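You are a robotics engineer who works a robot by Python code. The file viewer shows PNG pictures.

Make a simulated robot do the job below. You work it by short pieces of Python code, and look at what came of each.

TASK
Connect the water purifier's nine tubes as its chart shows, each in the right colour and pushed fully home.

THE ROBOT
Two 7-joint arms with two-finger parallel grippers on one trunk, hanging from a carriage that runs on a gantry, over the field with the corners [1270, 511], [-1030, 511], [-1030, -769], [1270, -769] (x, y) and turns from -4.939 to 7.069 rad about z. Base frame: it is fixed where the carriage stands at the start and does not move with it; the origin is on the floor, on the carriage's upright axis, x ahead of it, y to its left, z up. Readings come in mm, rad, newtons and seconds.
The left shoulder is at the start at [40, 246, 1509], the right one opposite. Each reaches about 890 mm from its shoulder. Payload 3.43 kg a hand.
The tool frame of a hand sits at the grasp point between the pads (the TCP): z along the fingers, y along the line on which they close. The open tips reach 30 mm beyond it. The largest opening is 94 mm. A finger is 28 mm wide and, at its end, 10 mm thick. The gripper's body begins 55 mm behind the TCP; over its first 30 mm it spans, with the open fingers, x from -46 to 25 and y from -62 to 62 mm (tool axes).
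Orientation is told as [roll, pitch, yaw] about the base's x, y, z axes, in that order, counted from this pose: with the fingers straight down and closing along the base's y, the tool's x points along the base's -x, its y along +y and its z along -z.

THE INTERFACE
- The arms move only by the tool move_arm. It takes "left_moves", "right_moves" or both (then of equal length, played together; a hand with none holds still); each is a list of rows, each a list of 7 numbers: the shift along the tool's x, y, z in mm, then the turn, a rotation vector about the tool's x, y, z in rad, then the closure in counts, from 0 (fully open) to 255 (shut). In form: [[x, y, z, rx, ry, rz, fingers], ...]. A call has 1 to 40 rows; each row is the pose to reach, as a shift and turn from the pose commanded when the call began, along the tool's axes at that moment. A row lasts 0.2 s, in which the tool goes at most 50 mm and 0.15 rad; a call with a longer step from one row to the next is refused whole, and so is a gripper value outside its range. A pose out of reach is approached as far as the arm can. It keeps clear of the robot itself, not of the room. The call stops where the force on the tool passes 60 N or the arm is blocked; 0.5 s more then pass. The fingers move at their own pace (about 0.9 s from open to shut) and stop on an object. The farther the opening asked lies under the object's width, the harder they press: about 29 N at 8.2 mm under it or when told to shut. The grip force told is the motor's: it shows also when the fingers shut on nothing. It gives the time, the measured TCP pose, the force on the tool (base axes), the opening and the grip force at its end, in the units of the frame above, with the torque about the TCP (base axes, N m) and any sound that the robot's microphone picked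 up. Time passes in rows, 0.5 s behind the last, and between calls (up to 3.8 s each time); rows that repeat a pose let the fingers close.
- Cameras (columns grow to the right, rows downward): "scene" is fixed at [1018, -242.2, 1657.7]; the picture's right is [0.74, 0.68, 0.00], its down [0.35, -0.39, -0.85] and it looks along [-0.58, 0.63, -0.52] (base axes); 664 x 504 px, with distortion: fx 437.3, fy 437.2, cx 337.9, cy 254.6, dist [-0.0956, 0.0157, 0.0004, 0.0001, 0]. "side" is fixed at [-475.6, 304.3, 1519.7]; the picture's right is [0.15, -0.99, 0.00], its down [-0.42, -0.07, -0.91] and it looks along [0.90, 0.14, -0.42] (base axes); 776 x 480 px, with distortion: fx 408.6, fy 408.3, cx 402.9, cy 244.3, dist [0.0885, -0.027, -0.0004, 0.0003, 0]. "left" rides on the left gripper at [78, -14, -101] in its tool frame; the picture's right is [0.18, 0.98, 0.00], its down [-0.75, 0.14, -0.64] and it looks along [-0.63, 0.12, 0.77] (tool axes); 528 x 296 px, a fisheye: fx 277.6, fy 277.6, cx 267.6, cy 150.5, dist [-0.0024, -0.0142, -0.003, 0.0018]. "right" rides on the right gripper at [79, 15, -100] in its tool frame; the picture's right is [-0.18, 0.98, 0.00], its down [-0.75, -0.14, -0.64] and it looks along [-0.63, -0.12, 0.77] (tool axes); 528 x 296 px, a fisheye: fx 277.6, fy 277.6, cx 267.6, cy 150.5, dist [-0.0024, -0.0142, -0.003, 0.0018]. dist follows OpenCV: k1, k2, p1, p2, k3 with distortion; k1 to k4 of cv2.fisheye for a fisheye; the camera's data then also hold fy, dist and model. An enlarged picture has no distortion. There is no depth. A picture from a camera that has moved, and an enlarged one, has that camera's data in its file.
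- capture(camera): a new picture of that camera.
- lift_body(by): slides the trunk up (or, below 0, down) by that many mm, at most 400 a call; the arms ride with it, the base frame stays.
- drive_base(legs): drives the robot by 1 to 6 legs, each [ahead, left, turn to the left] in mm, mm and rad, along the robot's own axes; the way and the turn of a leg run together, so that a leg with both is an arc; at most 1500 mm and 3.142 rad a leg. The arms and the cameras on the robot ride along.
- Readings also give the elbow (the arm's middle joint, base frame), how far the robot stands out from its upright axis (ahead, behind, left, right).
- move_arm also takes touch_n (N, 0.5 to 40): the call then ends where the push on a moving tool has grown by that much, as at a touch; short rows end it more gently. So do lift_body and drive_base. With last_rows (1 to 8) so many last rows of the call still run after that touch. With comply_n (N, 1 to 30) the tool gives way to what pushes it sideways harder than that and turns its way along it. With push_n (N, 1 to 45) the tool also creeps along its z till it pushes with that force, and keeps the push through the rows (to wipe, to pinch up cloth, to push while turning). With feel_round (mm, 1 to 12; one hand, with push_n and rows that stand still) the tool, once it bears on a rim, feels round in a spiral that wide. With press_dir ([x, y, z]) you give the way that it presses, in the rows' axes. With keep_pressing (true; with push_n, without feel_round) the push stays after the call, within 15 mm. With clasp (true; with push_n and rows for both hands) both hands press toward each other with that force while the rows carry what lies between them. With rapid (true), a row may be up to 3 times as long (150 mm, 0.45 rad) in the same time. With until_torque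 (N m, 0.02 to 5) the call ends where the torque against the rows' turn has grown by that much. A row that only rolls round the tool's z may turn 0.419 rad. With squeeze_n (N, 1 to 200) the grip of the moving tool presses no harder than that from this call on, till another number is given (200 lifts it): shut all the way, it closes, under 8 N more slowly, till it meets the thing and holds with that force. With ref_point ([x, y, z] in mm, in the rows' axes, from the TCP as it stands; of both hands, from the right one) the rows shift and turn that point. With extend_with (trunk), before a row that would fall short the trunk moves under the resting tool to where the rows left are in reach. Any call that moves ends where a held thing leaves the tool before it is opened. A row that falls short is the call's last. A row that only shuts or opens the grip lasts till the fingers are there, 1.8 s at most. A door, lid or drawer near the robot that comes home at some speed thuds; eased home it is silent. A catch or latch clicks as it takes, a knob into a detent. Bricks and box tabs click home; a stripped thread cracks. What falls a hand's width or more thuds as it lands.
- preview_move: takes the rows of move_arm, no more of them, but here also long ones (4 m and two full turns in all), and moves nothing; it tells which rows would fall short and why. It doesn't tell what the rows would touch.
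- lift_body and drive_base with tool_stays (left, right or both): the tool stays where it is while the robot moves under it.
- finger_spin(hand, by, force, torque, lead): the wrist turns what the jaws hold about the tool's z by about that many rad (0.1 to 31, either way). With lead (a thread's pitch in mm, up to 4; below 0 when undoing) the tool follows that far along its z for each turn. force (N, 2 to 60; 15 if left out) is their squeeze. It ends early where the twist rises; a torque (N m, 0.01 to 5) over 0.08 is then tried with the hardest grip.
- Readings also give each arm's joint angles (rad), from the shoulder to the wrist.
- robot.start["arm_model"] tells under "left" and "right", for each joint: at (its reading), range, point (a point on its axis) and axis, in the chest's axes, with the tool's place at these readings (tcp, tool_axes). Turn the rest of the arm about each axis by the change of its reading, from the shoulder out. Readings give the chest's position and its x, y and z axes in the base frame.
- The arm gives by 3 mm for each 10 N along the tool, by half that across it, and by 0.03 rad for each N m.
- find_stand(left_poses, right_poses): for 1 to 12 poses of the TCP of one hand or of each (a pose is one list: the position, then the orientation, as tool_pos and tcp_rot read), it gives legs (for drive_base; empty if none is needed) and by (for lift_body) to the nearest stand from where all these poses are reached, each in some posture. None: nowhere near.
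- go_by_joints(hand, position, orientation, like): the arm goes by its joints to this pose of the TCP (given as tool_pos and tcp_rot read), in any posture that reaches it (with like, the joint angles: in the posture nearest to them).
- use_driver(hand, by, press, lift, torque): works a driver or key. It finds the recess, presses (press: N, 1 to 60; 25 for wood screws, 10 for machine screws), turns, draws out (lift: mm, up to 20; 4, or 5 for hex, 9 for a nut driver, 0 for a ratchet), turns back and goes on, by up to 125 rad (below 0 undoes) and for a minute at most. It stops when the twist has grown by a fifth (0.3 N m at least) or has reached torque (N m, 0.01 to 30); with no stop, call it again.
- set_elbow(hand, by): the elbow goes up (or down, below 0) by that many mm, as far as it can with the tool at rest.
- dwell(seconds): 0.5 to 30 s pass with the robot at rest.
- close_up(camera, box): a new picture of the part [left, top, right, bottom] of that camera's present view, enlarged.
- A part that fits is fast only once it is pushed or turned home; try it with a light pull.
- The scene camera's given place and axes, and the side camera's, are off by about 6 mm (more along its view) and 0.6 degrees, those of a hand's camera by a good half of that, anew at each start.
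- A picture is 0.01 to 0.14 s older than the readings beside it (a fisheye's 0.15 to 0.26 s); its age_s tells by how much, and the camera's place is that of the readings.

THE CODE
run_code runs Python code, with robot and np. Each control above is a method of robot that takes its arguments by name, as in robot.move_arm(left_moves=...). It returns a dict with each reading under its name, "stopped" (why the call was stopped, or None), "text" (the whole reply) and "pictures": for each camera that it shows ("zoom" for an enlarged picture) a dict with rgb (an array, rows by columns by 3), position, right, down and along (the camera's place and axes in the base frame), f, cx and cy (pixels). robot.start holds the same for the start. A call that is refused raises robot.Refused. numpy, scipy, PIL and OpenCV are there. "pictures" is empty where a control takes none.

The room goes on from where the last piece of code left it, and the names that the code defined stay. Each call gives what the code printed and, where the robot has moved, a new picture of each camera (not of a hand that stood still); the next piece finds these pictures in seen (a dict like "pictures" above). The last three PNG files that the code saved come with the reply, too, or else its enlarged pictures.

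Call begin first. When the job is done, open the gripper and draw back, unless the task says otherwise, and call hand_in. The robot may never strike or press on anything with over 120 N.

Request:
begin()

```text
The code runs in /workdir/runs/start0.
time_s: 0.0
left_tool_pos: [310.4, 427.3, 1449.8]
left_tcp_rot: [0.0, -0.001, 0.0]
left_ft_force: [0.0, -0.4, -0.3]
left_wrist_torque: [-0.04, -0.02, 0.0]
left_width: 93.7
left_grip_force: 0.0
left_joint angles: [0.206, 2.173, 0.127, 2.21, -1.459, 0.677, 2.224]
left_elbow: [30.6, 519.6, 1705.8]
right_tool_pos: [461.7, 31.2, 1000.2]
right_tcp_rot: [-0.001, 0.0, 0.001]
right_ft_force: [0.4, 0.5, -0.6]
right_wrist_torque: [-0.02, -0.03, 0.01]
right_width: 93.9
right_grip_force: 0.1
right_joint angles: [0.29, -0.185, -0.527, 1.288, -0.136, -1.63, 0.691]
right_elbow: [159.1, -167.1, 1201.0]
trunk travel left (down, up): [-662.0, 119.0]
robot x, y, heading: [1.9, -0.2, 0.006]
stands out: [516.0, 94.0, 608.0, 313.0]
chest position: [-0.6, 0.6, 1508.8]
chest axes: [[1.0, 0.0, 0.0], [0.0, 1.0, 0.0], [0.0, 0.0, 1.0]]
at 0 s; pictures: scene, right, left, side
```

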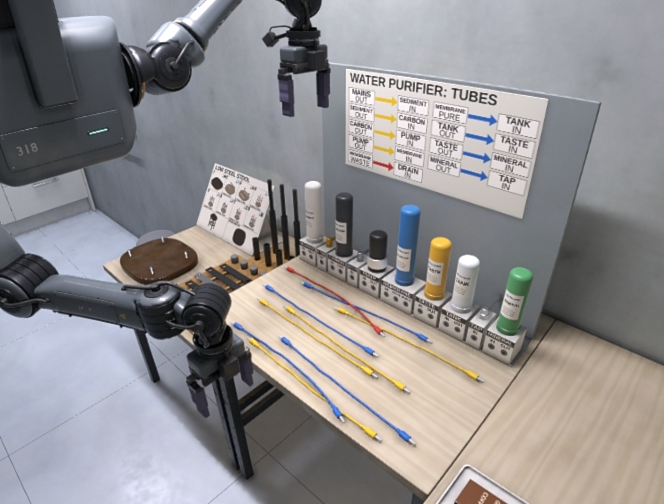

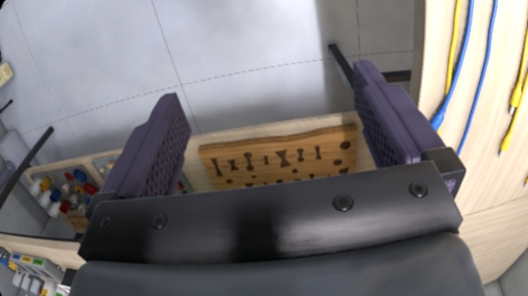

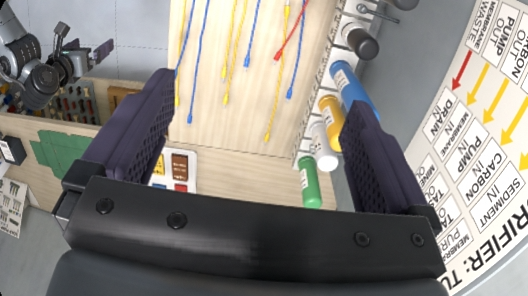

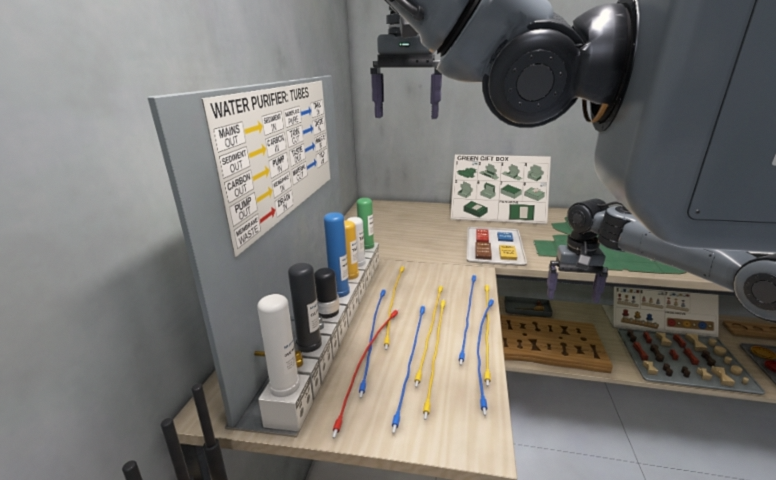

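```python
import numpy as np, cv2
from PIL import Image
print(robot.start.keys())
print(robot.start["arm_model"])
r=robot.close_up(camera="scene", box=[335,60,555,225])
Image.fromarray(r["pictures"]["zoom"]["rgb"]).save("z1.png")
print({k:v for k,v in r["pictures"]["zoom"].items() if k!='rgb'}, r["pictures"]["zoom"]["rgb"].shape)
print(r["text"])
r=robot.close_up(camera="scene", box=[290,210,420,320])
Image.fromarray(r["pictures"]["zoom"]["rgb"]).save("z2.png")
r=robot.close_up(camera="scene", box=[400,260,540,375])
Image.fromarray(r["pictures"]["zoom"]["rgb"]).save("z3.png")
```

```text
dict_keys(['stopped', 'text', 'time_s', 'left_tool_pos', 'left_tcp_rot', 'left_ft_force', 'left_wrist_torque', 'left_width', 'left_grip_force', 'left_joint angles', 'left_elbow', 'right_tool_pos', 'right_tcp_rot', 'right_ft_force', 'right_wrist_torque', 'right_width', 'right_grip_force', 'right_joint angles', 'right_elbow', 'trunk travel left (down, up)', 'robot x, y, heading', 'stands out', 'chest position', 'chest axes', 'pictures', 'arm_model'])
{'left': {'at': [0.20508, 2.17276, 0.12689, 2.20906, -1.45997, 0.67701, 2.22337], 'range': [[-1.15192, 2.96706], [-0.40143, 2.56563], [-2.56563, 2.56563], [0.03491, 2.51327], [-1.46608, 1.46608], [-2.00713, 2.00713], [-3.00197, 3.00197]], 'point': [[40.0, 173.2, 0.0], [40.0, 246.2, 0.0], [28.3, 330.0, 56.4], [30.6, 523.2, 197.3], [280.8, 387.3, 192.6], [310.6, 426.2, 131.6], [310.6, 426.2, 76.6]], 'axis': [[0.0, -1.0, 0.0], [0.979, 0.0, 0.2037], [0.1153, -0.8242, -0.5544], [0.2903, 0.5617, -0.7747], [-0.4734, -0.6193, -0.6264], [-0.7944, 0.6074, -0.0001], [-0.0001, 0.0001, 1.0]], 'slides': [False, False, False, False, False, False, False], 'tcp': [310.6, 426.1, -58.4], 'tool_axes': [[-1.0, 0.0001, -0.0001], [0.0001, 1.0, -0.0001], [0.0001, -0.0001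, -1.0]]}, 'right': {'at': [0.29007, -0.18448, -0.52674, 1.28788, -0.13666, -1.63066, 0.69202], 'range': [[-1.15192, 2.96706], [-0.40143, 2.56563], [-2.56563, 2.56563], [0.03491, 2.51327], [-1.46608, 1.46608], [-2.00713, 2.00713], [-3.00197, 3.00197]], 'point': [[40.0, -173.2, 0.0], [40.0, -246.2, 0.0], [68.6, -227.5, -95.7], [160.3, -168.6, -308.6], [401.9, -18.6, -323.1], [462.0, 31.2, -318.4], [462.0, 31.2, -373.4]], 'axis': [[0.0, -1.0, 0.0], [-0.9582, 0.0, -0.286], [0.2811, 0.1834, -0.942], [0.5271, -0.8498, -0.0081], [0.046, 0.0381, -0.9982], [0.6379, -0.7701, 0.0], [0.0, 0.0, -1.0]], 'slides': [False, False, False, False, False, False, False], 'tcp': [462.0, 31.2, -508.4], 'tool_axes': [[-1.0, 0.0002, 0.0], [0.0002, 1.0, 0.0], [0.0, 0.0, -1.0]]}}
{'position': array([1018. , -242.2, 1657.7]), 'right': array([0.7367, 0.6762, 0.    ]), 'down': array([ 0.3547, -0.3864, -0.8514]), 'along': array([-0.5757,  0.6272, -0.5246]), 'f': 1263.6, 'cx': 8.5, 'cy': 588.9, 'age_s': 0.029} (504, 664, 3)
2.89 times; it has an f, cx and cy of its own
at 0 s; pictures: z1.png, z2.png, z3.png
```

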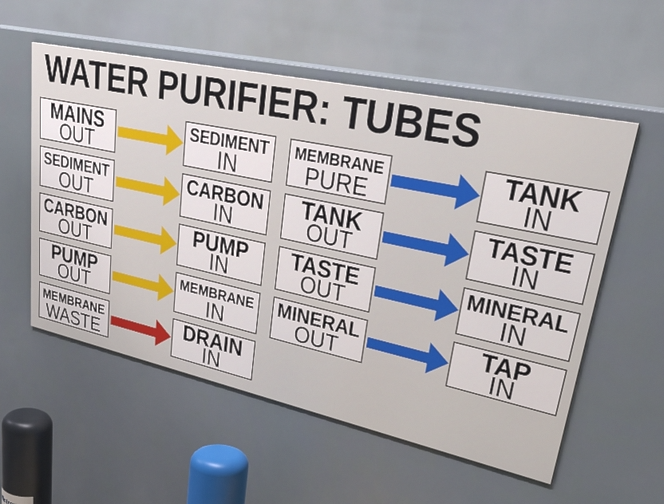

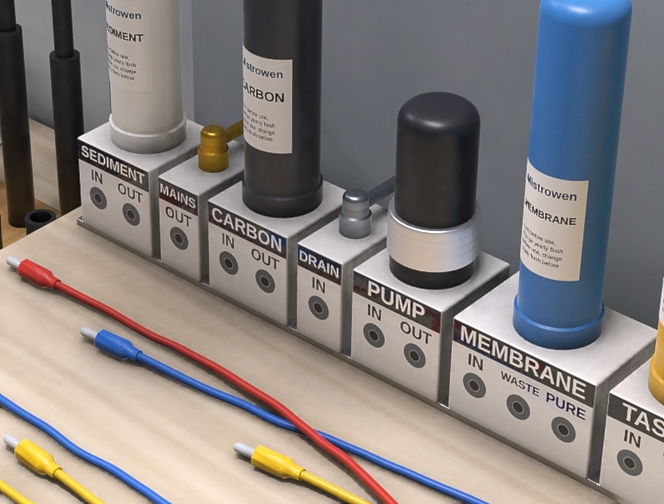

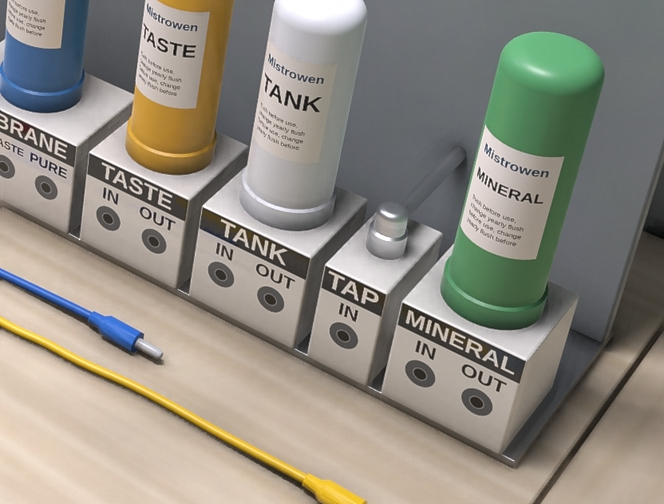

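```python
Z={}
def zoom(cam, box, name=None):
    r=robot.close_up(camera=cam, box=box)
    p=r["pictures"]["zoom"]
    if name:
        Image.fromarray(p["rgb"]).save(name+".png"); Z[name]=p
    return p
zoom("scene",[220,250,400,386],"a1")
zoom("scene",[320,320,500,456],"a2")
zoom("side",[240,240,540,450],"a3")
for k in ['a1','a2','a3']: print({a:b for a,b in Z[k].items() if a!='rgb'})
print({k:{a:b for a,b in v.items() if a!='rgb'} for k,v in robot.start['pictures'].items()})
```

```text
{'position': array([1018. , -242.2, 1657.7]), 'right': array([0.7367, 0.6762, 0.    ]), 'down': array([ 0.3547, -0.3864, -0.8514]), 'along': array([-0.5757,  0.6272, -0.5246]), 'f': 1590.2, 'cx': 435.6, 'cy': 17.9, 'age_s': 0.029}
{'position': array([1018. , -242.2, 1657.7]), 'right': array([0.7367, 0.6762, 0.    ]), 'down': array([ 0.3547, -0.3864, -0.8514]), 'along': array([-0.5757,  0.6272, -0.5246]), 'f': 1545.8, 'cx': 67.9, 'cy': -231.9, 'age_s': 0.029}
{'position': array([-475.6,  304.3, 1519.7]), 'right': array([ 0.1545, -0.988 ,  0.    ]), 'down': array([-0.416 , -0.0651, -0.9071]), 'along': array([ 0.8962,  0.1402, -0.421 ]), 'f': 953.2, 'cx': 417.1, 'cy': 9.9, 'age_s': 0.016}
{'scene': {'position': array([1018. , -242.2, 1657.7]), 'right': array([0.7367, 0.6762, 0.    ]), 'down': array([ 0.3547, -0.3864, -0.8514]), 'along': array([-0.5757,  0.6272, -0.5246]), 'f': 437.3, 'cx': 337.9, 'cy': 254.6, 'fy': 437.2, 'dist': array([-0.0956,  0.0157,  0.0004,  0.0001,  0.    ]), 'model': 'radial', 'age_s': 0.029}, 'right': {'position': array([ 384. ,   45.8, 1100.3]), 'right': array([ 1.843e-01,  9.829e-01, -2.000e-04]), 'down': array([ 0.7531, -0.1411,  0.6426]), 'along': array([ 0.6316, -0.1187, -0.7662]), 'f': 277.6, 'cx': 267.6, 'cy': 150.5, 'fy': 277.6, 'dist': array([-0.0024,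 -0.0142, -0.003 ,  0.0018]), 'model': 'fisheye', 'age_s': 0.203}, 'left': {'position': array([ 232.6,  412.2, 1553.9]), 'right': array([-0.1832,  0.9831,  0.0017]), 'down': array([0.7535, 0.1392, 0.6425]), 'along': array([ 0.6314,  0.1189, -0.7663]), 'f': 277.6, 'cx': 267.6, 'cy': 150.5, 'fy': 277.6, 'dist': array([-0.0024, -0.0142, -0.003 ,  0.0018]), 'model': 'fisheye', 'age_s': 0.216}, 'side': {'position': array([-475.6,  304.3, 1519.7]), 'right': array([ 0.1545, -0.988 ,  0.    ]), 'down': array([-0.416 , -0.0651, -0.9071]), 'along': array([ 0.8962,  0.1402, -0.421 ]), 'f': 408.6, 'cx': 402.9, 'cy': 244.3, 'fy': 408.3, 'dist': array([ 0.0885, -0.027 , -0.0004,  0.0003,  0.    ]), 'model': 'radial', 'age_s': 0.016}}
at 0 s; pictures: a1.png, a2.png, a3.png
```

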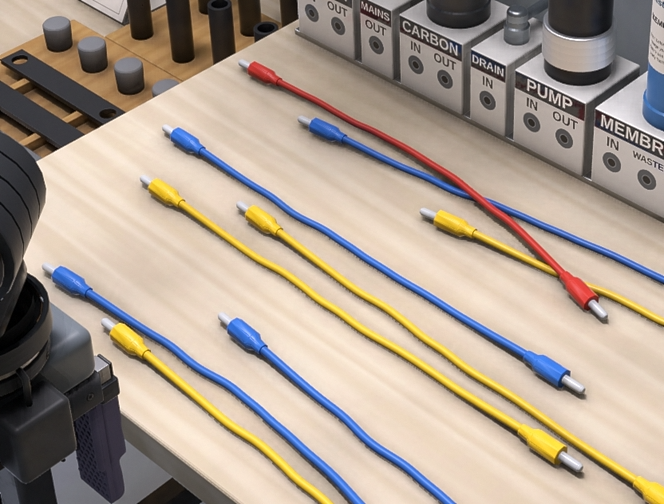

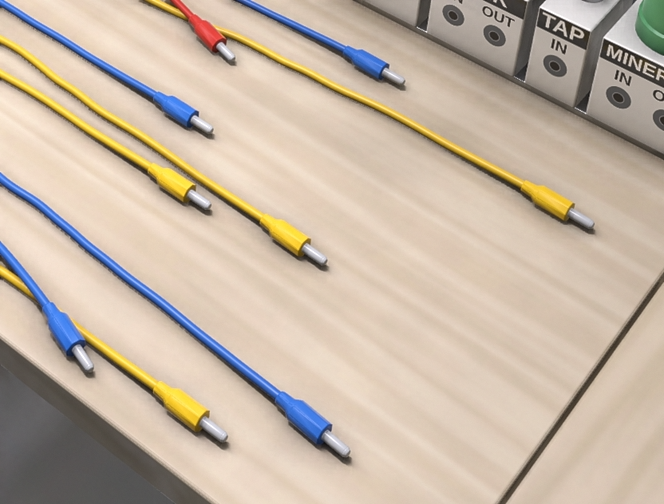

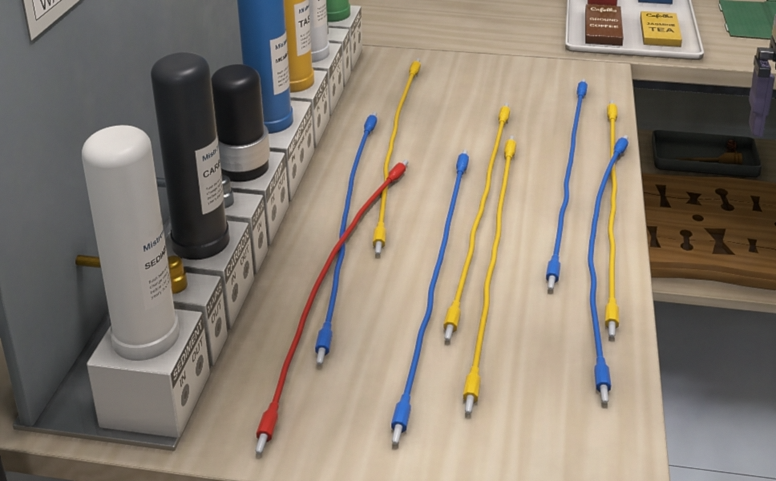

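```python
from scipy.spatial.transform import Rotation as Rot
np.set_printoptions(precision=2, suppress=True, linewidth=150)
def ray(p,u,v):
    model=p.get('model')
    if model is None or 'dist' not in p:
        x=(u-p['cx'])/p['f']; y=(v-p['cy'])/p.get('fy',p['f'])
    else:
        K=np.array([[p['f'],0,p['cx']],[0,p['fy'],p['cy']],[0,0,1]],float)
        pt=np.array([[[u,v]]],float)
        if model=='fisheye': x,y=cv2.fisheye.undistortPoints(pt,K,np.array(p['dist'],float))[0,0]
        else: x,y=cv2.undistortPoints(pt,K,np.array(p['dist'],float))[0,0]
    d=x*np.array(p['right'])+y*np.array(p['down'])+np.array(p['along'])
    return np.array(p['position'],float), d/np.linalg.norm(d)
def proj(p,P):
    P=np.atleast_2d(np.array(P,float))-p['position']
    c=np.stack([P@p['right'],P@p['down'],P@p['along']],1)
    model=p.get('model')
    if model is None or 'dist' not in p:
        return np.stack([c[:,0]/c[:,2]*p['f']+p['cx'],c[:,1]/c[:,2]*p.get('fy',p['f'])+p['cy']],1)
    K=np.array([[p['f'],0,p['cx']],[0,p['fy'],p['cy']],[0,0,1]],float)
    if model=='fisheye':
        r=np.hypot(c[:,0],c[:,1]); th=np.arctan2(r,c[:,2]); k=p['dist']
        td=th*(1+k[0]*th**2+k[1]*th**4+k[2]*th**6+k[3]*th**8)
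        return np.stack([c[:,0]/r*td*p['f']+p['cx'],c[:,1]/r*td*p['fy']+p['cy']],1)
    return cv2.projectPoints(c.reshape(-1,1,3),np.zeros(3),np.zeros(3),K,np.array(p['dist'],float))[0][:,0]
def tri(rays):
    A=np.zeros((3,3)); b=np.zeros(3)
    for o,d in rays:
        M=np.eye(3)-np.outer(d,d); A+=M; b+=M@o
    P=np.linalg.solve(A,b)
    return P,[float(np.linalg.norm(np.cross(P-o,d))) for o,d in rays]
def onplane(p,u,v,ax,val):
    o,d=ray(p,u,v); return o+d*(val-o[ax])/d[ax]
for n,a,b in [('R',(240,64),(259,456)),('B1',(299,119),(319,365)),('B2',(164,128),(395,446)),('Y',(141,179),(468,416)),('Y',(238,205),(449,342)),('Y',(421,212),(378,256)),('B',(221,317),(551,291)),('B',(44,267),(605,405)),('Y',(104,321),(613,339))]:
    print(n,tri([ray(Z['a1'],*a),ray(Z['a3'],*b)]))
for n,a,b in [('Y',(548,201),(415,68)),('B',(368,63),(370,124)),('B',(177,109),(462,162)),('Y',(172,181),(510,149)),('Y',(288,235),(504,115)),('B',(307,420),(582,89)),('Y',(184,405),(612,112)),('B',(64,327),(621,147)),('R',(207,33),(397,172))]:
    print(n,tri([ray(Z['a2'],*a),ray(Z['a3'],*b)]))
zoom("scene",[290,210,420,320],'z2');zoom("scene",[400,260,540,375],'z3');zoom("side",[250,330,350,440],'s1')
```

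```text
R (array([ 61.09, 527.03, 854.54]), [7.574874592042733, 7.574874592042589])
B1 (array([165.32, 502.56, 855.25]), [7.969346986432217, 7.969346986432339])
B2 (array([ 87.42, 416.88, 854.61]), [6.962483364981145, 6.96248336498114])
Y (array([128.28, 359.52, 853.59]), [6.513480540657153, 6.5134805406573015])
Y (array([213.9 , 388.33, 853.64]), [8.427278761666875, 8.427278761666892])
Y (array([329.29, 480.23, 852.83]), [9.636017567637344, 9.636017567637408])
B (array([301.65, 294.18, 851.58]), [8.074404579277067, 8.0744045792771])
B (array([158.89, 241.32, 852.5 ]), [5.872388284373914, 5.872388284373927])
Y (array([241.56, 233.45, 852.46]), [7.537639118043801, 7.537639118043903])
Y (array([757.11, 508.86, 854.45]), [12.171163745837928, 12.171163745837802])
B (array([592.27, 542.99, 854.24]), [11.415148386290493, 11.415148386290799])
B (array([516.8 , 410.39, 855.42]), [9.311808263309839, 9.311808263309931])
Y (array([557.16, 354.31, 854.31]), [9.976400962947295, 9.976400962947348])
Y (array([643.26, 368.9 , 852.84]), [11.203285885727526, 11.203285885727414])
B (array([731.9 , 264.45, 851.67]), [10.751127350890645, 10.751127350890648])
Y (array([672.26, 224.02, 852.04]), [10.190378210921029, 10.19037821092093])
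B (array([582.94, 215.67, 853.88]), [10.288120350709884, 10.288120350709768])
R (array([483.3 , 487.  , 856.56]), [10.52226160041733, 10.522261600417098])
at 0 s; pictures: z2.png, z3.png, s1.png
```

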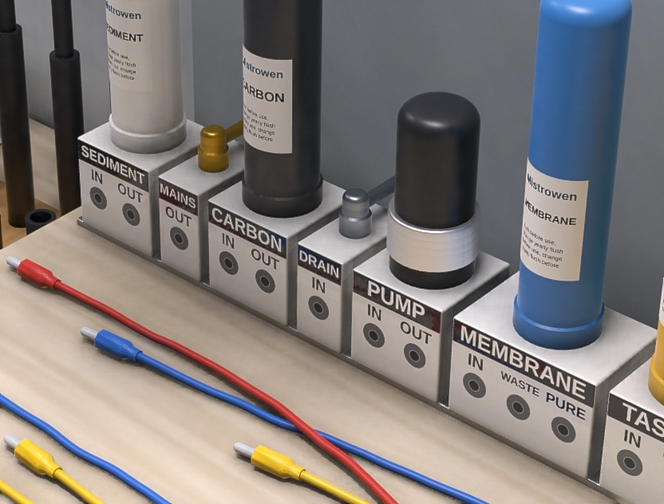

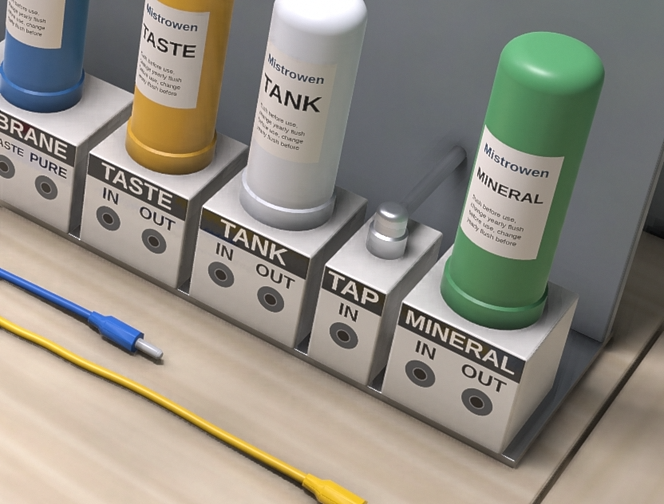

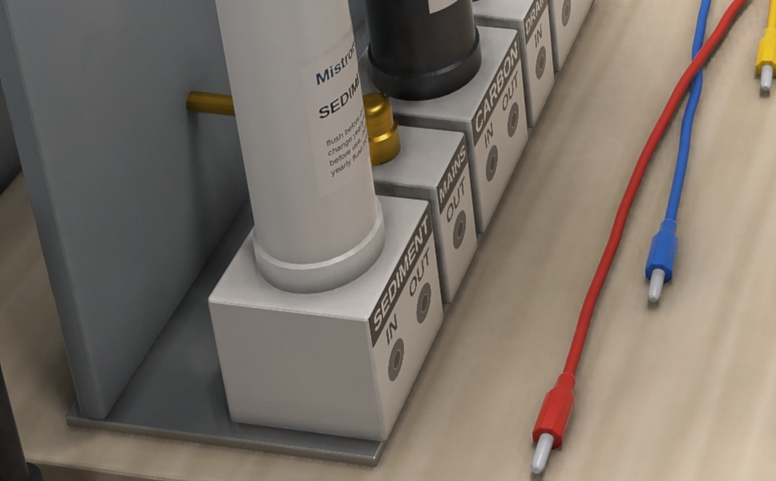

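```python
for n,a,b in [('SED IN',(97,197),(395,359)),('SED OUT',(131,214),(424,302)),('MAINS',(178,237),(459,232)),('CARB IN',(228,263),(492,162)),('CARB OUT',(266,281),(514,120)),('DRAIN',(318,307),(541,63)),('sed corner',(78,137),(367,322))]:
    print(n,tri([ray(Z['z2'],*a),ray(Z['s1'],*b)]))
for n,uv in [('SED IN',(97,197)),('SED OUT',(131,214)),('MAINS',(178,237)),('CARB IN',(228,263)),('CARB OUT',(266,281)),('DRAIN',(318,307)),('PUMP IN',(373,335)),('PUMP OUT',(414,355)),('MEM IN',(474,384)),('WASTE',(518,406)),('PURE',(563,428))]:
    print(n,onplane(Z['z2'],*uv,2,892))
for n,uv in [('TASTE IN',(107,217)),('TASTE OUT',(153,240)),('TANK IN',(221,274)),('TANK OUT',(270,298)),('TAP',(343,335)),('MIN IN',(420,373)),('MIN OUT',(477,401))]:
    print(n,onplane(Z['z3'],*uv,2,892))
import inspect
print([m for m in dir(robot) if not m.startswith('_')])
```

```text
SED IN (array([ 84.19, 597.02, 887.92]), [7.430869487009696, 7.430869487009724])
SED OUT (array([119.11, 597.21, 887.24]), [8.041198903247487, 8.041198903247293])
MAINS (array([165.66, 597.67, 886.54]), [8.873893496531458, 8.873893496531224])
CARB IN (array([215.05, 597.56, 886.54]), [8.56892504093422, 8.568925040933985])
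CARB OUT (array([249.47, 598.07, 885.73]), [9.692746846600354, 9.692746846600432])
DRAIN (array([296.8 , 598.22, 885.81]), [9.797535297499206, 9.79753529749892])
sed corner (array([ 65.  , 597.93, 930.16]), [8.251721921166402, 8.251721921166524])
SED IN [ 85.83 603.02 892.  ]
SED OUT [121.21 603.34 892.  ]
MAINS [168.07 604.25 892.  ]
CARB IN [217.42 603.76 892.  ]
CARB OUT [252.15 605.   892.  ]
DRAIN [299.22 605.42 892.  ]
PUMP IN [347.41 605.41 892.  ]
PUMP OUT [381.46 606.16 892.  ]
MEM IN [429.36 607.44 892.  ]
WASTE [463.71 607.74 892.  ]
PURE [497.47 608.44 892.  ]
TASTE IN [545.55 608.28 892.  ]
TASTE OUT [580.04 608.57 892.  ]
TANK IN [629.02 609.   892.  ]
TANK OUT [662.67 609.7  892.  ]
TAP [711.35 609.71 892.  ]
MIN IN [759.77 610.52 892.  ]
MIN OUT [794.07 611.19 892.  ]
['Refused', 'start']
at 0 s; pictures: none, as the robot has not moved
```

```python
from scipy.optimize import least_squares
R0=np.diag([-1.,1,-1])
def rpy2R(r): return Rot.from_euler('xyz',r).as_matrix()@R0
def R2rpy(R): return Rot.from_matrix(R@R0.T).as_euler('xyz')
AM=robot.start['arm_model']
def fk(h,q,pts=False):
    m=AM[h]; R=np.eye(3); t=np.zeros(3); P=[]
    for i in range(7):
        a=np.array(m['axis'][i]); a=a/np.linalg.norm(a); p=np.array(m['point'][i])
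        P.append(R@p+t)
        Ri=Rot.from_rotvec(a*(q[i]-m['at'][i])).as_matrix()
        t=R@(p-Ri@p)+t; R=R@Ri
    pos=R@np.array(m['tcp'])+t; RR=R@np.array(m['tool_axes']).T
    return (pos,RR,np.array(P)) if pts else (pos,RR)
def ik(h,pos,R,q0,w=0.02):
    rg=np.array(AM[h]['range']); mid=rg.mean(1); half=(rg[:,1]-rg[:,0])/2
    def f(q):
        p,Rq=fk(h,q)
        return np.r_[(p-pos)/100,Rot.from_matrix(R.T@Rq).as_rotvec(),w*((q-mid)/half)**3]
    s=least_squares(f,np.clip(q0,rg[:,0]+1e-3,rg[:,1]-1e-3),bounds=(rg[:,0],rg[:,1]))
    return s.x,np.linalg.norm(s.fun[:6]),np.minimum(s.x-rg[:,0],rg[:,1]-s.x)
def Rplug(yaw,tilt=np.radians(20)):
    f=np.array([np.cos(yaw),np.sin(yaw),0]); up=np.array([0,0,1.])
    z=f*np.sin(tilt)-up*np.cos(tilt); x=-f*np.cos(tilt)-up*np.sin(tilt)
    return np.stack([x,np.cross(z,x),z],1)
for h in ['left','right']:
    print(h,fk(h,np.zeros(7),True))
# chest frame tests
for dz in [-450,-530,-600]:
  for nm,h,p,yaw in [('pickL','left',(350,215,dz),np.pi/2),('pickL','left',(450,215,dz),np.pi/2),('pickR','right',(350,-215,dz),-np.pi/2),('pickR','right',(450,-215,dz),-np.pi/2),('insL','left',(500,100,dz),0),('insR','right',(500,-100,dz),0),('insR','right',(500,0,dz),0)]:
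    q0=np.array([0.29,0.2,0,1.3,0,-1.2,0])
    best=None
    for s6 in (1,-1):
        q0[5]=1.2*s6
        q,e,m=ik(h,np.array(p,float),Rplug(yaw),q0)
        if best is None or e<best[1]: best=(q,e,m)
    q,e,m=best
    print(nm,p,q,round(e,3),round(m.min(),2),fk(h,q,True)[2][3])
```

```text
left (array([  39.97,  246.22, -890.06]), array([[-1.,  0.,  0.],
       [ 0.,  1.,  0.],
       [-0.,  0., -1.]]), array([[  40.  ,  173.2 ,    0.  ],
       [  40.  ,  246.2 ,    0.  ],
       [  40.04,  246.22, -101.69],
       [  71.26,  246.19, -338.77],
       [  39.95,  246.25, -621.81],
       [  39.97,  246.3 , -700.06],
       [  39.97,  246.29, -755.06]]))
right (array([  39.9 , -246.15, -889.96]), array([[-1., -0., -0.],
       [-0.,  1.,  0.],
       [ 0.,  0., -1.]]), array([[  40.  , -173.2 ,    0.  ],
       [  40.  , -246.2 ,    0.  ],
       [  40.03, -246.14, -101.62],
       [  71.23, -246.17, -338.75],
       [  39.89, -246.19, -621.77],
       [  39.91, -246.17, -699.96],
       [  39.91, -246.16, -754.96]]))
pickL (350, 215, -450) [ 0.04  0.47 -0.68  2.03  0.28 -1.99  1.98] 0.001 0.01 [  76.53  381.48 -310.01]
pickL (450, 215, -450) [ 0.25  0.32 -0.61  1.73  0.28 -1.95  1.83] 0.0 0.06 [ 144.24  336.68 -310.95]
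pickR (350, -215, -450) [ 0.04  0.47 -0.68  2.03  0.28 -1.99  1.98] 0.001 0.01 [  76.57 -381.33 -310.05]
pickR (450, -215, -450) [ 0.25  0.32 -0.61  1.73  0.28 -1.95  1.83] 0.0 0.06 [ 144.34 -336.59 -310.92]
insL (500, 100, -450) [ 0.17  0.11 -0.4   1.72 -0.44 -1.51  0.85] 0.0 0.5 [ 126.21  269.69 -328.27]
insR (500, -100, -450) [ 0.17  0.11 -0.4   1.72 -0.44 -1.51  0.85] 0.0 0.5 [ 126.41 -269.68 -328.19]
insR (500, 0, -450) [ 0.33  0.04 -0.66  1.56 -0.41 -1.51  1.07] 0.0 0.44 [ 174.13 -241.06 -312.59]
pickL (350, 215, -530) [ 0.05  0.45 -0.8   1.81  0.5  -1.79  1.86] 0.0 0.22 [  77.18  374.14 -313.04]
pickL (450, 215, -530) [ 0.24  0.28 -0.7   1.5   0.52 -1.74  1.67] 0.0 0.26 [ 141.53  321.09 -315.95]
pickR (350, -215, -530) [ 0.05  0.45 -0.8   1.81  0.5  -1.79  1.86] 0.0 0.22 [  77.24 -374.03 -313.05]
pickR (450, -215, -530) [ 0.24  0.28 -0.7   1.5   0.52 -1.74  1.67] 0.0 0.26 [ 141.63 -320.99 -315.92]
insL (500, 100, -530) [ 0.34  0.3  -0.7   1.48 -0.67 -1.21  1.36] 0.0 0.7 [ 173.76  326.29 -302.39]
insR (500, -100, -530) [ 0.34  0.3  -0.7   1.48 -0.67 -1.21  1.36] 0.0 0.7 [ 173.92 -326.26 -302.3 ]
insR (500, 0, -530) [ 0.49  0.14 -0.91  1.31 -0.61 -1.23  1.49] 0.0 0.54 [ 215.46 -267.49 -290.67]
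pickL (350, 215, -600) [ 0.03  0.34 -0.8   1.56  0.68 -1.59  1.68] 0.0 0.42 [  71.58  337.51 -326.2 ]
pickL (450, 215, -600) [ 0.22  0.15 -0.65  1.24  0.64 -1.52  1.52] 0.0 0.49 [ 139.42  279.45 -323.66]
pickR (350, -215, -600) [ 0.03  0.34 -0.8   1.56  0.68 -1.59  1.68] 0.0 0.42 [  71.66 -337.4  -326.2 ]
pickR (450, -215, -600) [ 0.22  0.15 -0.65  1.24  0.64 -1.52  1.52] 0.0 0.49 [ 139.53 -279.35 -323.61]
insL (500, 100, -600) [ 0.43  0.31 -0.93  1.26 -0.48 -1.    1.35] 0.0 0.72 [ 193.37  327.25 -292.67]
insR (500, -100, -600) [ 0.43  0.31 -0.93  1.26 -0.48 -1.    1.35] 0.0 0.72 [ 193.47 -327.14 -292.62]
insR (500, 0, -600) [ 0.53  0.11 -1.08  1.08 -0.42 -1.03  1.44] 0.0 0.51 [ 224.99 -254.9  -285.36]
at 0 s; pictures: none, as the robot has not moved
```

```python
from scipy.spatial.transform import Slerp
S=dict(robot.start)
GRIP={'left':0,'right':0}
def upd(r):
    for k,v in r.items():
        if k not in('pictures',): S[k]=v
    return r
def pose(h): return np.array(S[h+'_tool_pos'],float), rpy2R(S[h+'_tcp_rot'])
def show(hs=('left','right')):
    print('t',S['time_s'],'stopped',S['stopped'],'base',S['robot x, y, heading'],'chest',S['chest position'])
    for h in hs:
        print(' ',h,S[h+'_tool_pos'],S[h+'_tcp_rot'],'F',S[h+'_ft_force'],'T',S[h+'_wrist_torque'],'w',S[h+'_width'],'g',S[h+'_grip_force'],'q',S[h+'_joint angles'])
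def rows_to(h,way,ns,p0=None,Rc=None):
    # way: list of (pos,R,grip); ns: rows per leg
    if p0 is None: p0,Rc=pose(h)
    rows=[]; pa,Ra=p0,Rc
    for (pb,Rb,g),n in zip(way,ns):
        pb=np.array(pb,float)
        rv=Rot.from_matrix(Ra.T@Rb).as_rotvec()
        for i in range(1,n+1):
            s=i/n; p=pa+(pb-pa)*s; R=Ra@Rot.from_rotvec(rv*s).as_matrix()
            rows.append([float(v) for v in np.r_[Rc.T@(p-p0),Rot.from_matrix(Rc.T@R).as_rotvec(),g]])
        pa,Ra=pb,Rb
    return rows
def plan(left=None,right=None,step=30,astep=0.1,hold=0):
    T={}
    for h,w in (('left',left),('right',right)):
        if w is None: continue
        if isinstance(w,tuple): w=[w]
        p,R=pose(h); g=GRIP[h]; ww=[]
        for e in w:
            e=tuple(e)+(None,)*(3-len(e))
            p=p if e[0] is None else np.array(e[0],float); R=R if e[1] is None else e[1]; g=g if e[2] is None else e[2]
            ww.append((p,R,g))
        T[h]=ww
    nl=len(next(iter(T.values()))); ns=[]
    for i in range(nl):
        n=1
        for h,ww in T.items():
            pa,Ra=pose(h) if i==0 else ww[i-1][:2]
            n=max(n,int(np.ceil(np.linalg.norm(ww[i][0]-pa)/step)),int(np.ceil(Rot.from_matrix(Ra.T@ww[i][1]).magnitude()/astep)))
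        ns.append(n)
    kw={}
    for h,ww in T.items():
        rows=rows_to(h,ww,ns); rows+= [rows[-1]]*hold
        kw[h+'_moves']=rows
    return kw,T
def go(left=None,right=None,step=30,astep=0.1,hold=0,**opt):
    kw,T=plan(left,right,step,astep,hold)
    r=upd(robot.move_arm(**kw,**opt))
    for h,ww in T.items():
        GRIP[h]=ww[-1][2]
        p,R=pose(h); e=np.linalg.norm(p-ww[-1][0]); a=Rot.from_matrix(R.T@ww[-1][1]).magnitude()
        if e>3 or a>0.03: print('!! off',h,p-ww[-1][0],round(a,3))
    if r['stopped']: print('STOPPED',r['stopped'])
    return r
def prev(left=None,right=None,step=30,astep=0.1):
    kw,T=plan(left,right,step,astep); r=robot.preview_move(**kw); print(r['text']); return r
r=go(right=((440,-150,1150),R0))
print(r['text'])
r=upd(robot.drive_base(legs=[[0,-250,0]])); print(r['text'])
```

```text
time_s: 4.3
left_tool_pos: [310.2, 427.5, 1449.5]
left_tcp_rot: [0.0, -0.001, 0.0]
left_ft_force: [0.0, 0.0, 0.7]
left_wrist_torque: [-0.02, 0.0, 0.02]
left_width: 93.7
left_grip_force: 0.0
left_joint angles: [0.204, 2.161, 0.119, 2.218, -1.454, 0.661, 2.232]
left_elbow: [33.2, 526.9, 1705.1]
right_tool_pos: [441.1, -149.5, 1151.2]
right_tcp_rot: [0.0, 0.0, 0.001]
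right_ft_force: [-0.5, 0.2, -0.1]
right_wrist_torque: [0.02, 0.0, 0.01]
right_width: 93.9
right_grip_force: 0.0
right_joint angles: [1.504, 0.579, -1.791, 1.831, -1.335, -0.119, 2.813]
right_elbow: [340.5, -407.3, 1489.3]
right joints allow a turn about the tool's z of: [0.175, -6.109]
trunk travel left (down, up): [-662.0, 119.0]
robot x, y, heading: [1.9, -0.2, 0.006]
stands out: [505.0, 94.0, 610.0, 477.0]
chest position: [0.7, 0.3, 1515.1]
chest axes: [[1.0, 0.0001, -0.0001], [-0.0001, 1.0, 0.0002], [0.0001, -0.0002, 1.0]]
time_s: 6.3
left_tool_pos: [310.4, 181.6, 1450.0]
left_tcp_rot: [0.002, 0.002, 0.003]
left_ft_force: [-0.4, 0.1, 0.1]
left_wrist_torque: [-0.02, 0.0, -0.03]
left_width: 93.7
left_grip_force: 0.0
left_joint angles: [0.204, 2.162, 0.119, 2.218, -1.454, 0.661, 2.232]
left_elbow: [29.5, 277.1, 1707.4]
right_tool_pos: [442.3, -393.7, 1152.2]
right_tcp_rot: [0.001, -0.001, 0.003]
right_ft_force: [1.0, 0.5, -0.5]
right_wrist_torque: [0.0, 0.0, 0.01]
right_width: 93.9
right_grip_force: 0.0
right_joint angles: [1.504, 0.578, -1.791, 1.829, -1.337, -0.119, 2.813]
right_elbow: [342.1, -652.4, 1487.9]
trunk travel left (down, up): [-667.0, 114.0]
robot x, y, heading: [-0.9, -251.2, 0.001]
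stands out: [506.0, 94.0, 610.0, 477.0]
chest position: [0.2, -245.9, 1515.1]
chest axes: [[1.0, 0.003, 0.0], [-0.003, 1.0, -0.0001], [0.0, 0.0001, 1.0]]
at 6 s; pictures: scene, right, left, side
```

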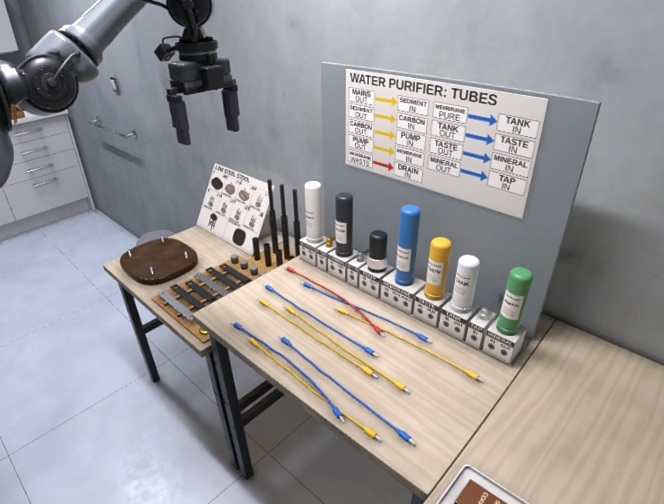

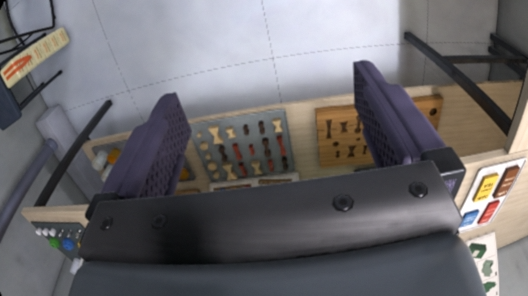

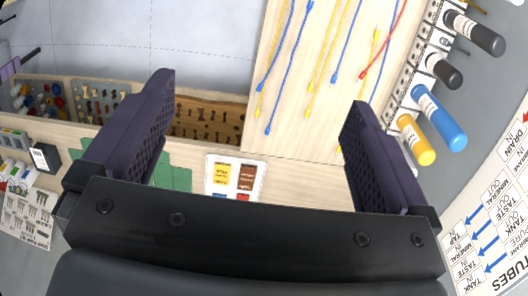

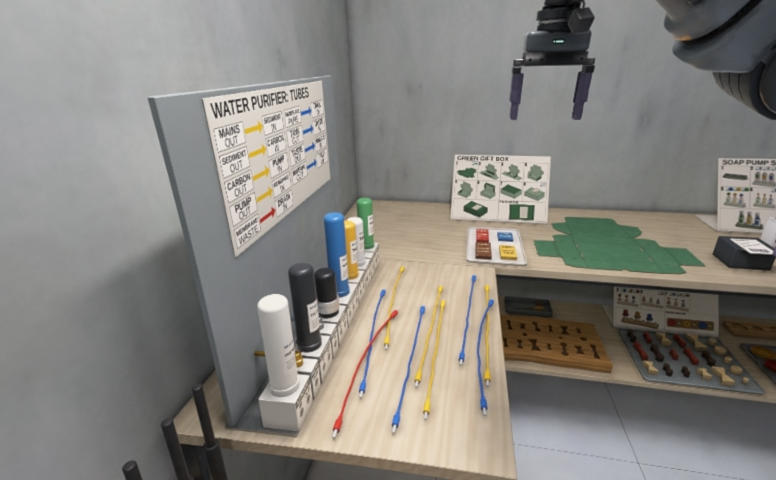

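```python
r=upd(robot.drive_base(legs=[[0,0,np.pi/2],[0,-400,0]])); show()
def chest():
    return np.array(S['chest position'],float), np.array(S['chest axes'],float).T
def ikw(h,p,R,q0=None):
    c,C=chest()
    if q0 is None: q0=np.array([0.3,0.3,-0.7,1.5,-0.4,-1.3,1.0])
    return ik(h,C.T@(np.array(p,float)-c),C.T@R,np.array(q0,float))
for h,p in (('left',(200,230,1080)),('right',(600,230,1080))):
    print(h,ikw(h,p,Rplug(np.pi/2)))
print(R2rpy(Rplug(np.pi/2)))
```

```text
t 12.7 stopped None base [395.0, -241.3, 1.582] chest [394.3, -242.0, 1513.7]
  left [-35.9, 62.7, 1450.3] [0.0, 0.0, 1.585] F [-0.7, -1.7, 0.2] T [0.02, -0.01, -0.01] w 93.7 g 0.1 q [0.204, 2.162, 0.119, 2.218, -1.454, 0.661, 2.232]
  right [537.6, 202.2, 1151.9] [0.001, 0.0, 1.586] F [0.1, -0.4, 0.1] T [-0.03, -0.01, -0.01] w 93.9 g 0.0 q [1.504, 0.578, -1.789, 1.829, -1.337, -0.119, 2.813]
left (array([ 0.02,  0.1 , -0.33,  1.9 ,  0.53, -1.55, -0.19]), np.float64(0.00021904719756561474), array([1.17, 0.5 , 2.23, 0.61, 0.94, 0.46, 2.81]))
right (array([-0.01,  0.1 , -0.27,  1.93,  0.56, -1.55, -0.26]), np.float64(0.00022120498123627736), array([1.14, 0.5 , 2.29, 0.59, 0.91, 0.46, 2.75]))
[ 0.   -0.35  1.57]
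at 13 s; pictures: scene, right, left, side
```

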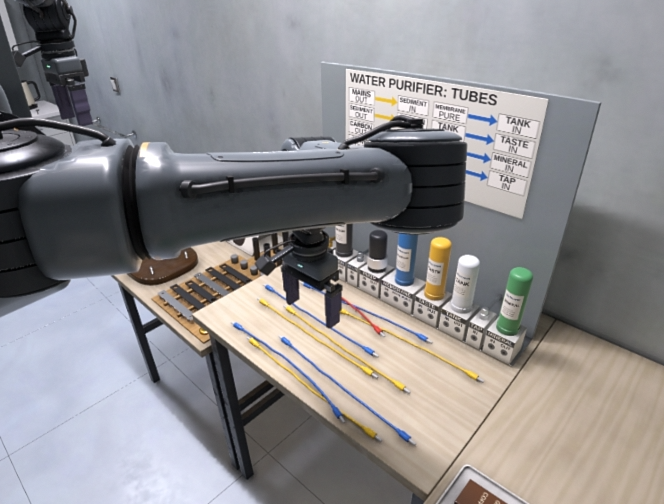

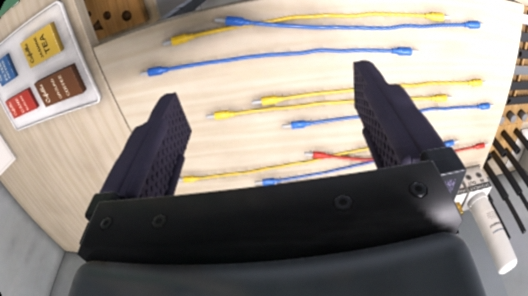

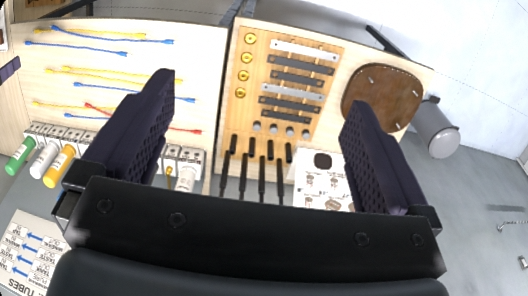

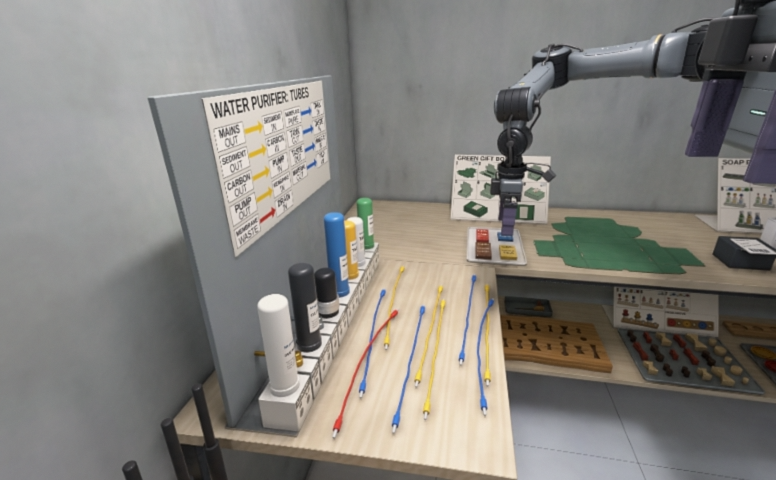

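```python
def gj(h,p,R,like=None):
    q,e,m=ikw(h,p,R,like)
    r=upd(robot.go_by_joints(hand=h,position=[float(v) for v in p],orientation=[float(v) for v in R2rpy(R)],like=[float(v) for v in q]))
    print('gj',h,q,r['stopped']); return r
gj('left',(180,220,1090),Rplug(np.pi/2)); 
gj('right',(620,220,1090),Rplug(np.pi/2)); show()
```

```text
Traceback (most recent call last):
  File "code8", line 6, in <module>
    gj('left',(180,220,1090),Rplug(np.pi/2));
    ~~^^^^^^^^^^^^^^^^^^^^^^^^^^^^^^^^^^^^^^
  File "code8", line 4, in gj
    r=upd(robot.go_by_joints(hand=h,position=[float(v) for v in p],orientation=[float(v) for v in R2rpy(R)],like=[float(v) for v in q]))
          ~~~~~~~~~~~~~~~~~~^^^^^^^^^^^^^^^^^^^^^^^^^^^^^^^^^^^^^^^^^^^^^^^^^^^^^^^^^^^^^^^^^^^^^^^^^^^^^^^^^^^^^^^^^^^^^^^^^^^^^^^^^^^
Refused: it found no way there; nothing moved
at 13 s; pictures: scene, side
```

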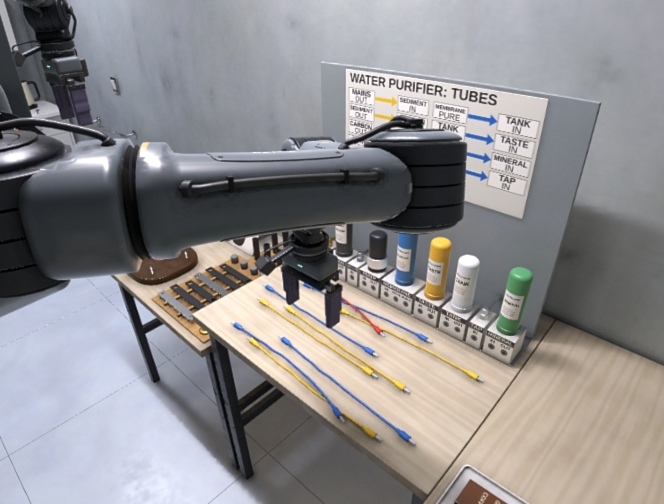

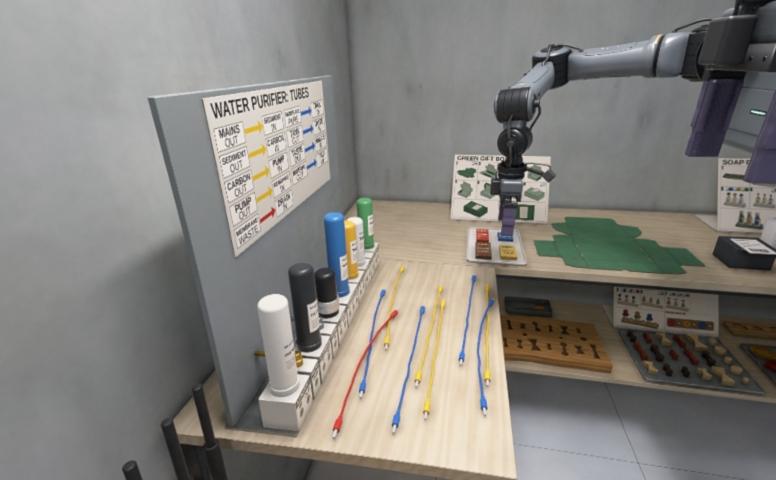

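```python
prev(left=((150,220,1080),Rplug(np.pi/2)),right=((640,220,1080),Rplug(np.pi/2)))
```

```text
left hand would fall short: row 14, 15 (row 14: joint 1, 2 at its end (1 is at the shoulder); short by 15.0 mm and 0.017 rad; another posture of the arm reaches the last pose; with extend_with the robot looks for a place from which the rows are in reach)
at 13 s; pictures: scene, side
```

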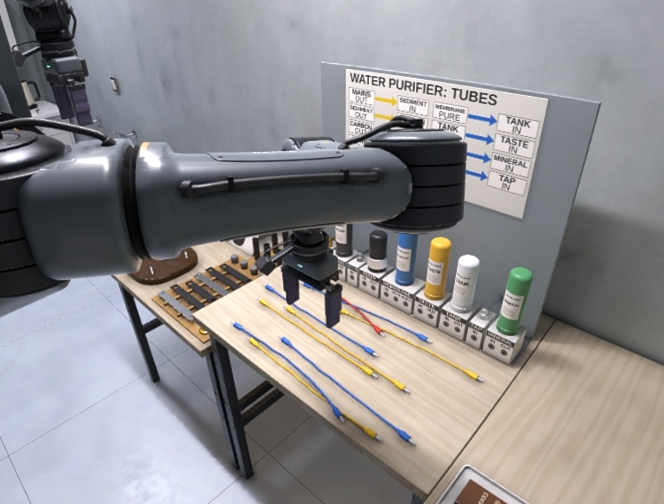

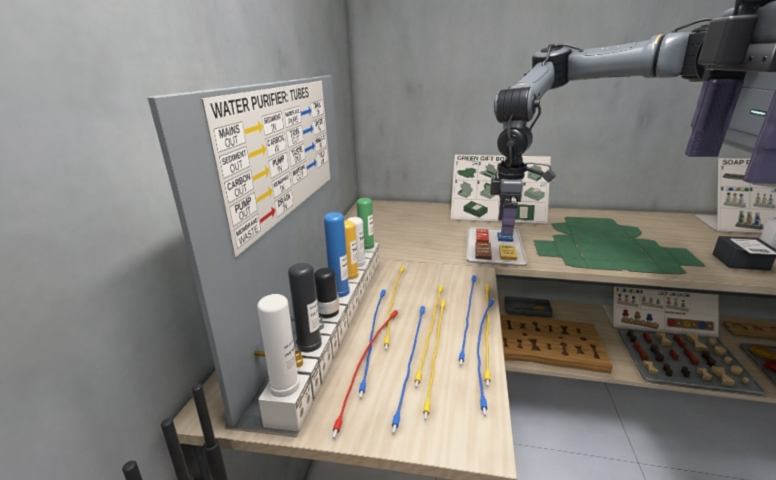

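```python
def fkw(h,q):
    c,C=chest(); p,R,P=fk(h,q,True); return C@p+c, C@R, P@C.T+c
for h,p in (('left',(150,220,1100)),('right',(640,220,1100))):
    qa=np.array(S[h+'_joint angles']); qb,e,m=ikw(h,p,Rplug(np.pi/2))
    print(h,qb,e)
    for s in np.linspace(0,1,7):
        q=qa+(qb-qa)*s; pp,R,P=fkw(h,q); print(round(s,2),pp,R[:,2],P[3],P[5])
```

```text
left [-0.01  0.11 -0.21  1.98  0.63 -1.61 -0.4 ] 0.0002423389962574007
0.0 [ -36.29   62.72 1449.58] [-0.  0. -1.] [-131.49 -217.87 1707.94] [ -36.19   62.55 1639.58]
0.17 [   0.41  178.94 1395.41] [ 0.25  0.4  -0.88] [-180.52 -193.58 1602.97] [ -46.32  102.08 1562.77]
0.33 [  34.28  275.6  1385.02] [ 0.36  0.75 -0.55] [-190.19 -175.03 1486.46] [ -33.86  132.99 1490.46]
0.5 [  25.78  334.31 1374.9 ] [ 0.17  0.95 -0.27] [-159.33 -164.7  1372.65] [  -6.42  154.05 1425.6 ]
0.67 [   0.01  343.45 1311.57] [-0.17  0.94 -0.29] [ -91.65 -163.12 1275.54] [  32.45  164.81 1367.57]
0.83 [  26.57  300.5  1196.53] [-0.3   0.71 -0.63] [   4.72 -168.86 1207.13] [  83.72  165.02 1316.87]
1.0 [ 150.    220.   1099.99] [-0.    0.34 -0.94] [ 118.19 -178.9  1175.82] [ 149.94  155.   1278.53]
right [-0.03  0.11 -0.18  2.    0.64 -1.62 -0.42] 0.0002418093596930858
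0.0 [ 537.37  201.39 1150.76] [-0.  0. -1.] [ 795.21  102.93 1486.9 ] [ 537.53  201.29 1340.76]
0.17 [ 371.39  213.77 1171.06] [-0.45  0.2  -0.87] [ 770.75   99.92 1416.09] [ 456.34  175.01 1336.53]
0.33 [ 278.94  243.68 1247.81] [-0.69  0.44 -0.58] [ 747.71   77.18 1346.1 ] [ 409.21  160.42 1358.26]
0.5 [ 293.6   300.77 1311.44] [-0.6   0.7  -0.38] [ 726.34   35.41 1282.34] [ 408.16  167.25 1383.19]
0.67 [ 396.38  346.86 1300.46] [-0.31  0.84 -0.44] [ 706.65  -23.39 1229.79] [ 454.73  186.64 1384.28]
0.83 [ 530.76  326.54 1212.14] [-0.04  0.71 -0.71] [ 688.39  -96.06 1192.94] [ 538.53  192.5  1346.58]
1.0 [ 640.    220.   1099.99] [ 0.    0.34 -0.94] [ 671.13 -178.34 1175.53] [ 639.97  154.99 1278.53]
at 13 s; pictures: none, as the robot has not moved
```

```python
def gq(h,qb,n):
    qa=np.array(S[h+'_joint angles'])
    for s in np.linspace(0,1,n+1)[1:]:
        q=qa+(qb-qa)*s; p,R,P=fkw(h,q)
        try:
            r=upd(robot.go_by_joints(hand=h,position=[float(v) for v in p],orientation=[float(v) for v in R2rpy(R)],like=[float(v) for v in q]))
            print(h,round(s,2),q,'->',S[h+'_joint angles'],r['stopped'])
            if r['stopped']: break
        except robot.Refused as e: print('refused',h,s,e)
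for h,p in (('left',(150,220,1100)),('right',(640,220,1100))):
    qb,e,m=ikw(h,p,Rplug(np.pi/2)); gq(h,qb,4)
show()
```

```text
left 0.25 [ 0.15  1.65  0.04  2.16 -0.93  0.09  1.57] -> [0.248, 1.623, -0.066, 2.161, -0.944, 0.079, 1.553] None
left 0.5 [ 0.1   1.13 -0.05  2.1  -0.41 -0.48  0.91] -> [0.152, 1.248, -0.173, 2.098, -0.326, -0.461, 0.981] None
left 0.75 [ 0.04  0.62 -0.13  2.04  0.11 -1.05  0.26] -> [0.108, 0.866, -0.302, 2.042, 0.045, -1.049, 0.588] None
left 1.0 [-0.01  0.11 -0.21  1.98  0.63 -1.61 -0.4 ] -> [-0.023, 0.091, -0.188, 1.986, 0.534, -1.609, -0.339] None
right 0.25 [ 1.11  0.46 -1.39  1.86 -0.84 -0.5   2.  ] -> [1.127, 0.457, -1.41, 1.864, -0.827, -0.494, 2.009] None
right 0.5 [ 0.73  0.34 -0.99  1.91 -0.34 -0.86  1.19] -> [0.967, 0.433, -1.243, 1.908, -0.304, -0.822, 1.447] None
right 0.75 [ 0.34  0.22 -0.58  1.95  0.15 -1.23  0.38] -> [0.449, 0.361, -0.665, 1.946, -0.136, -1.229, 0.805] None
right 1.0 [-0.04  0.1  -0.18  1.99  0.64 -1.6  -0.42] -> [-0.044, 0.089, -0.171, 1.988, 0.634, -1.59, -0.429] None
t 26.5 stopped None base [392.4, -239.9, 1.584] chest [395.8, -240.9, 1519.3]
  left [152.5, 220.4, 1104.7] [0.001, -0.348, 1.571] F [-0.2, 0.9, 0.0] T [0.0, 0.01, 0.0] w 93.7 g 0.2 q [-0.016, 0.098, -0.204, 1.981, 0.586, -1.609, -0.374]
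  right [641.8, 220.3, 1098.8] [0.0, -0.351, 1.571] F [-0.9, -0.7, -0.2] T [0.01, -0.05, 0.02] w 93.9 g 0.0 q [-0.044, 0.089, -0.171, 1.988, 0.634, -1.59, -0.429]
at 27 s; pictures: scene, right, left, side
```

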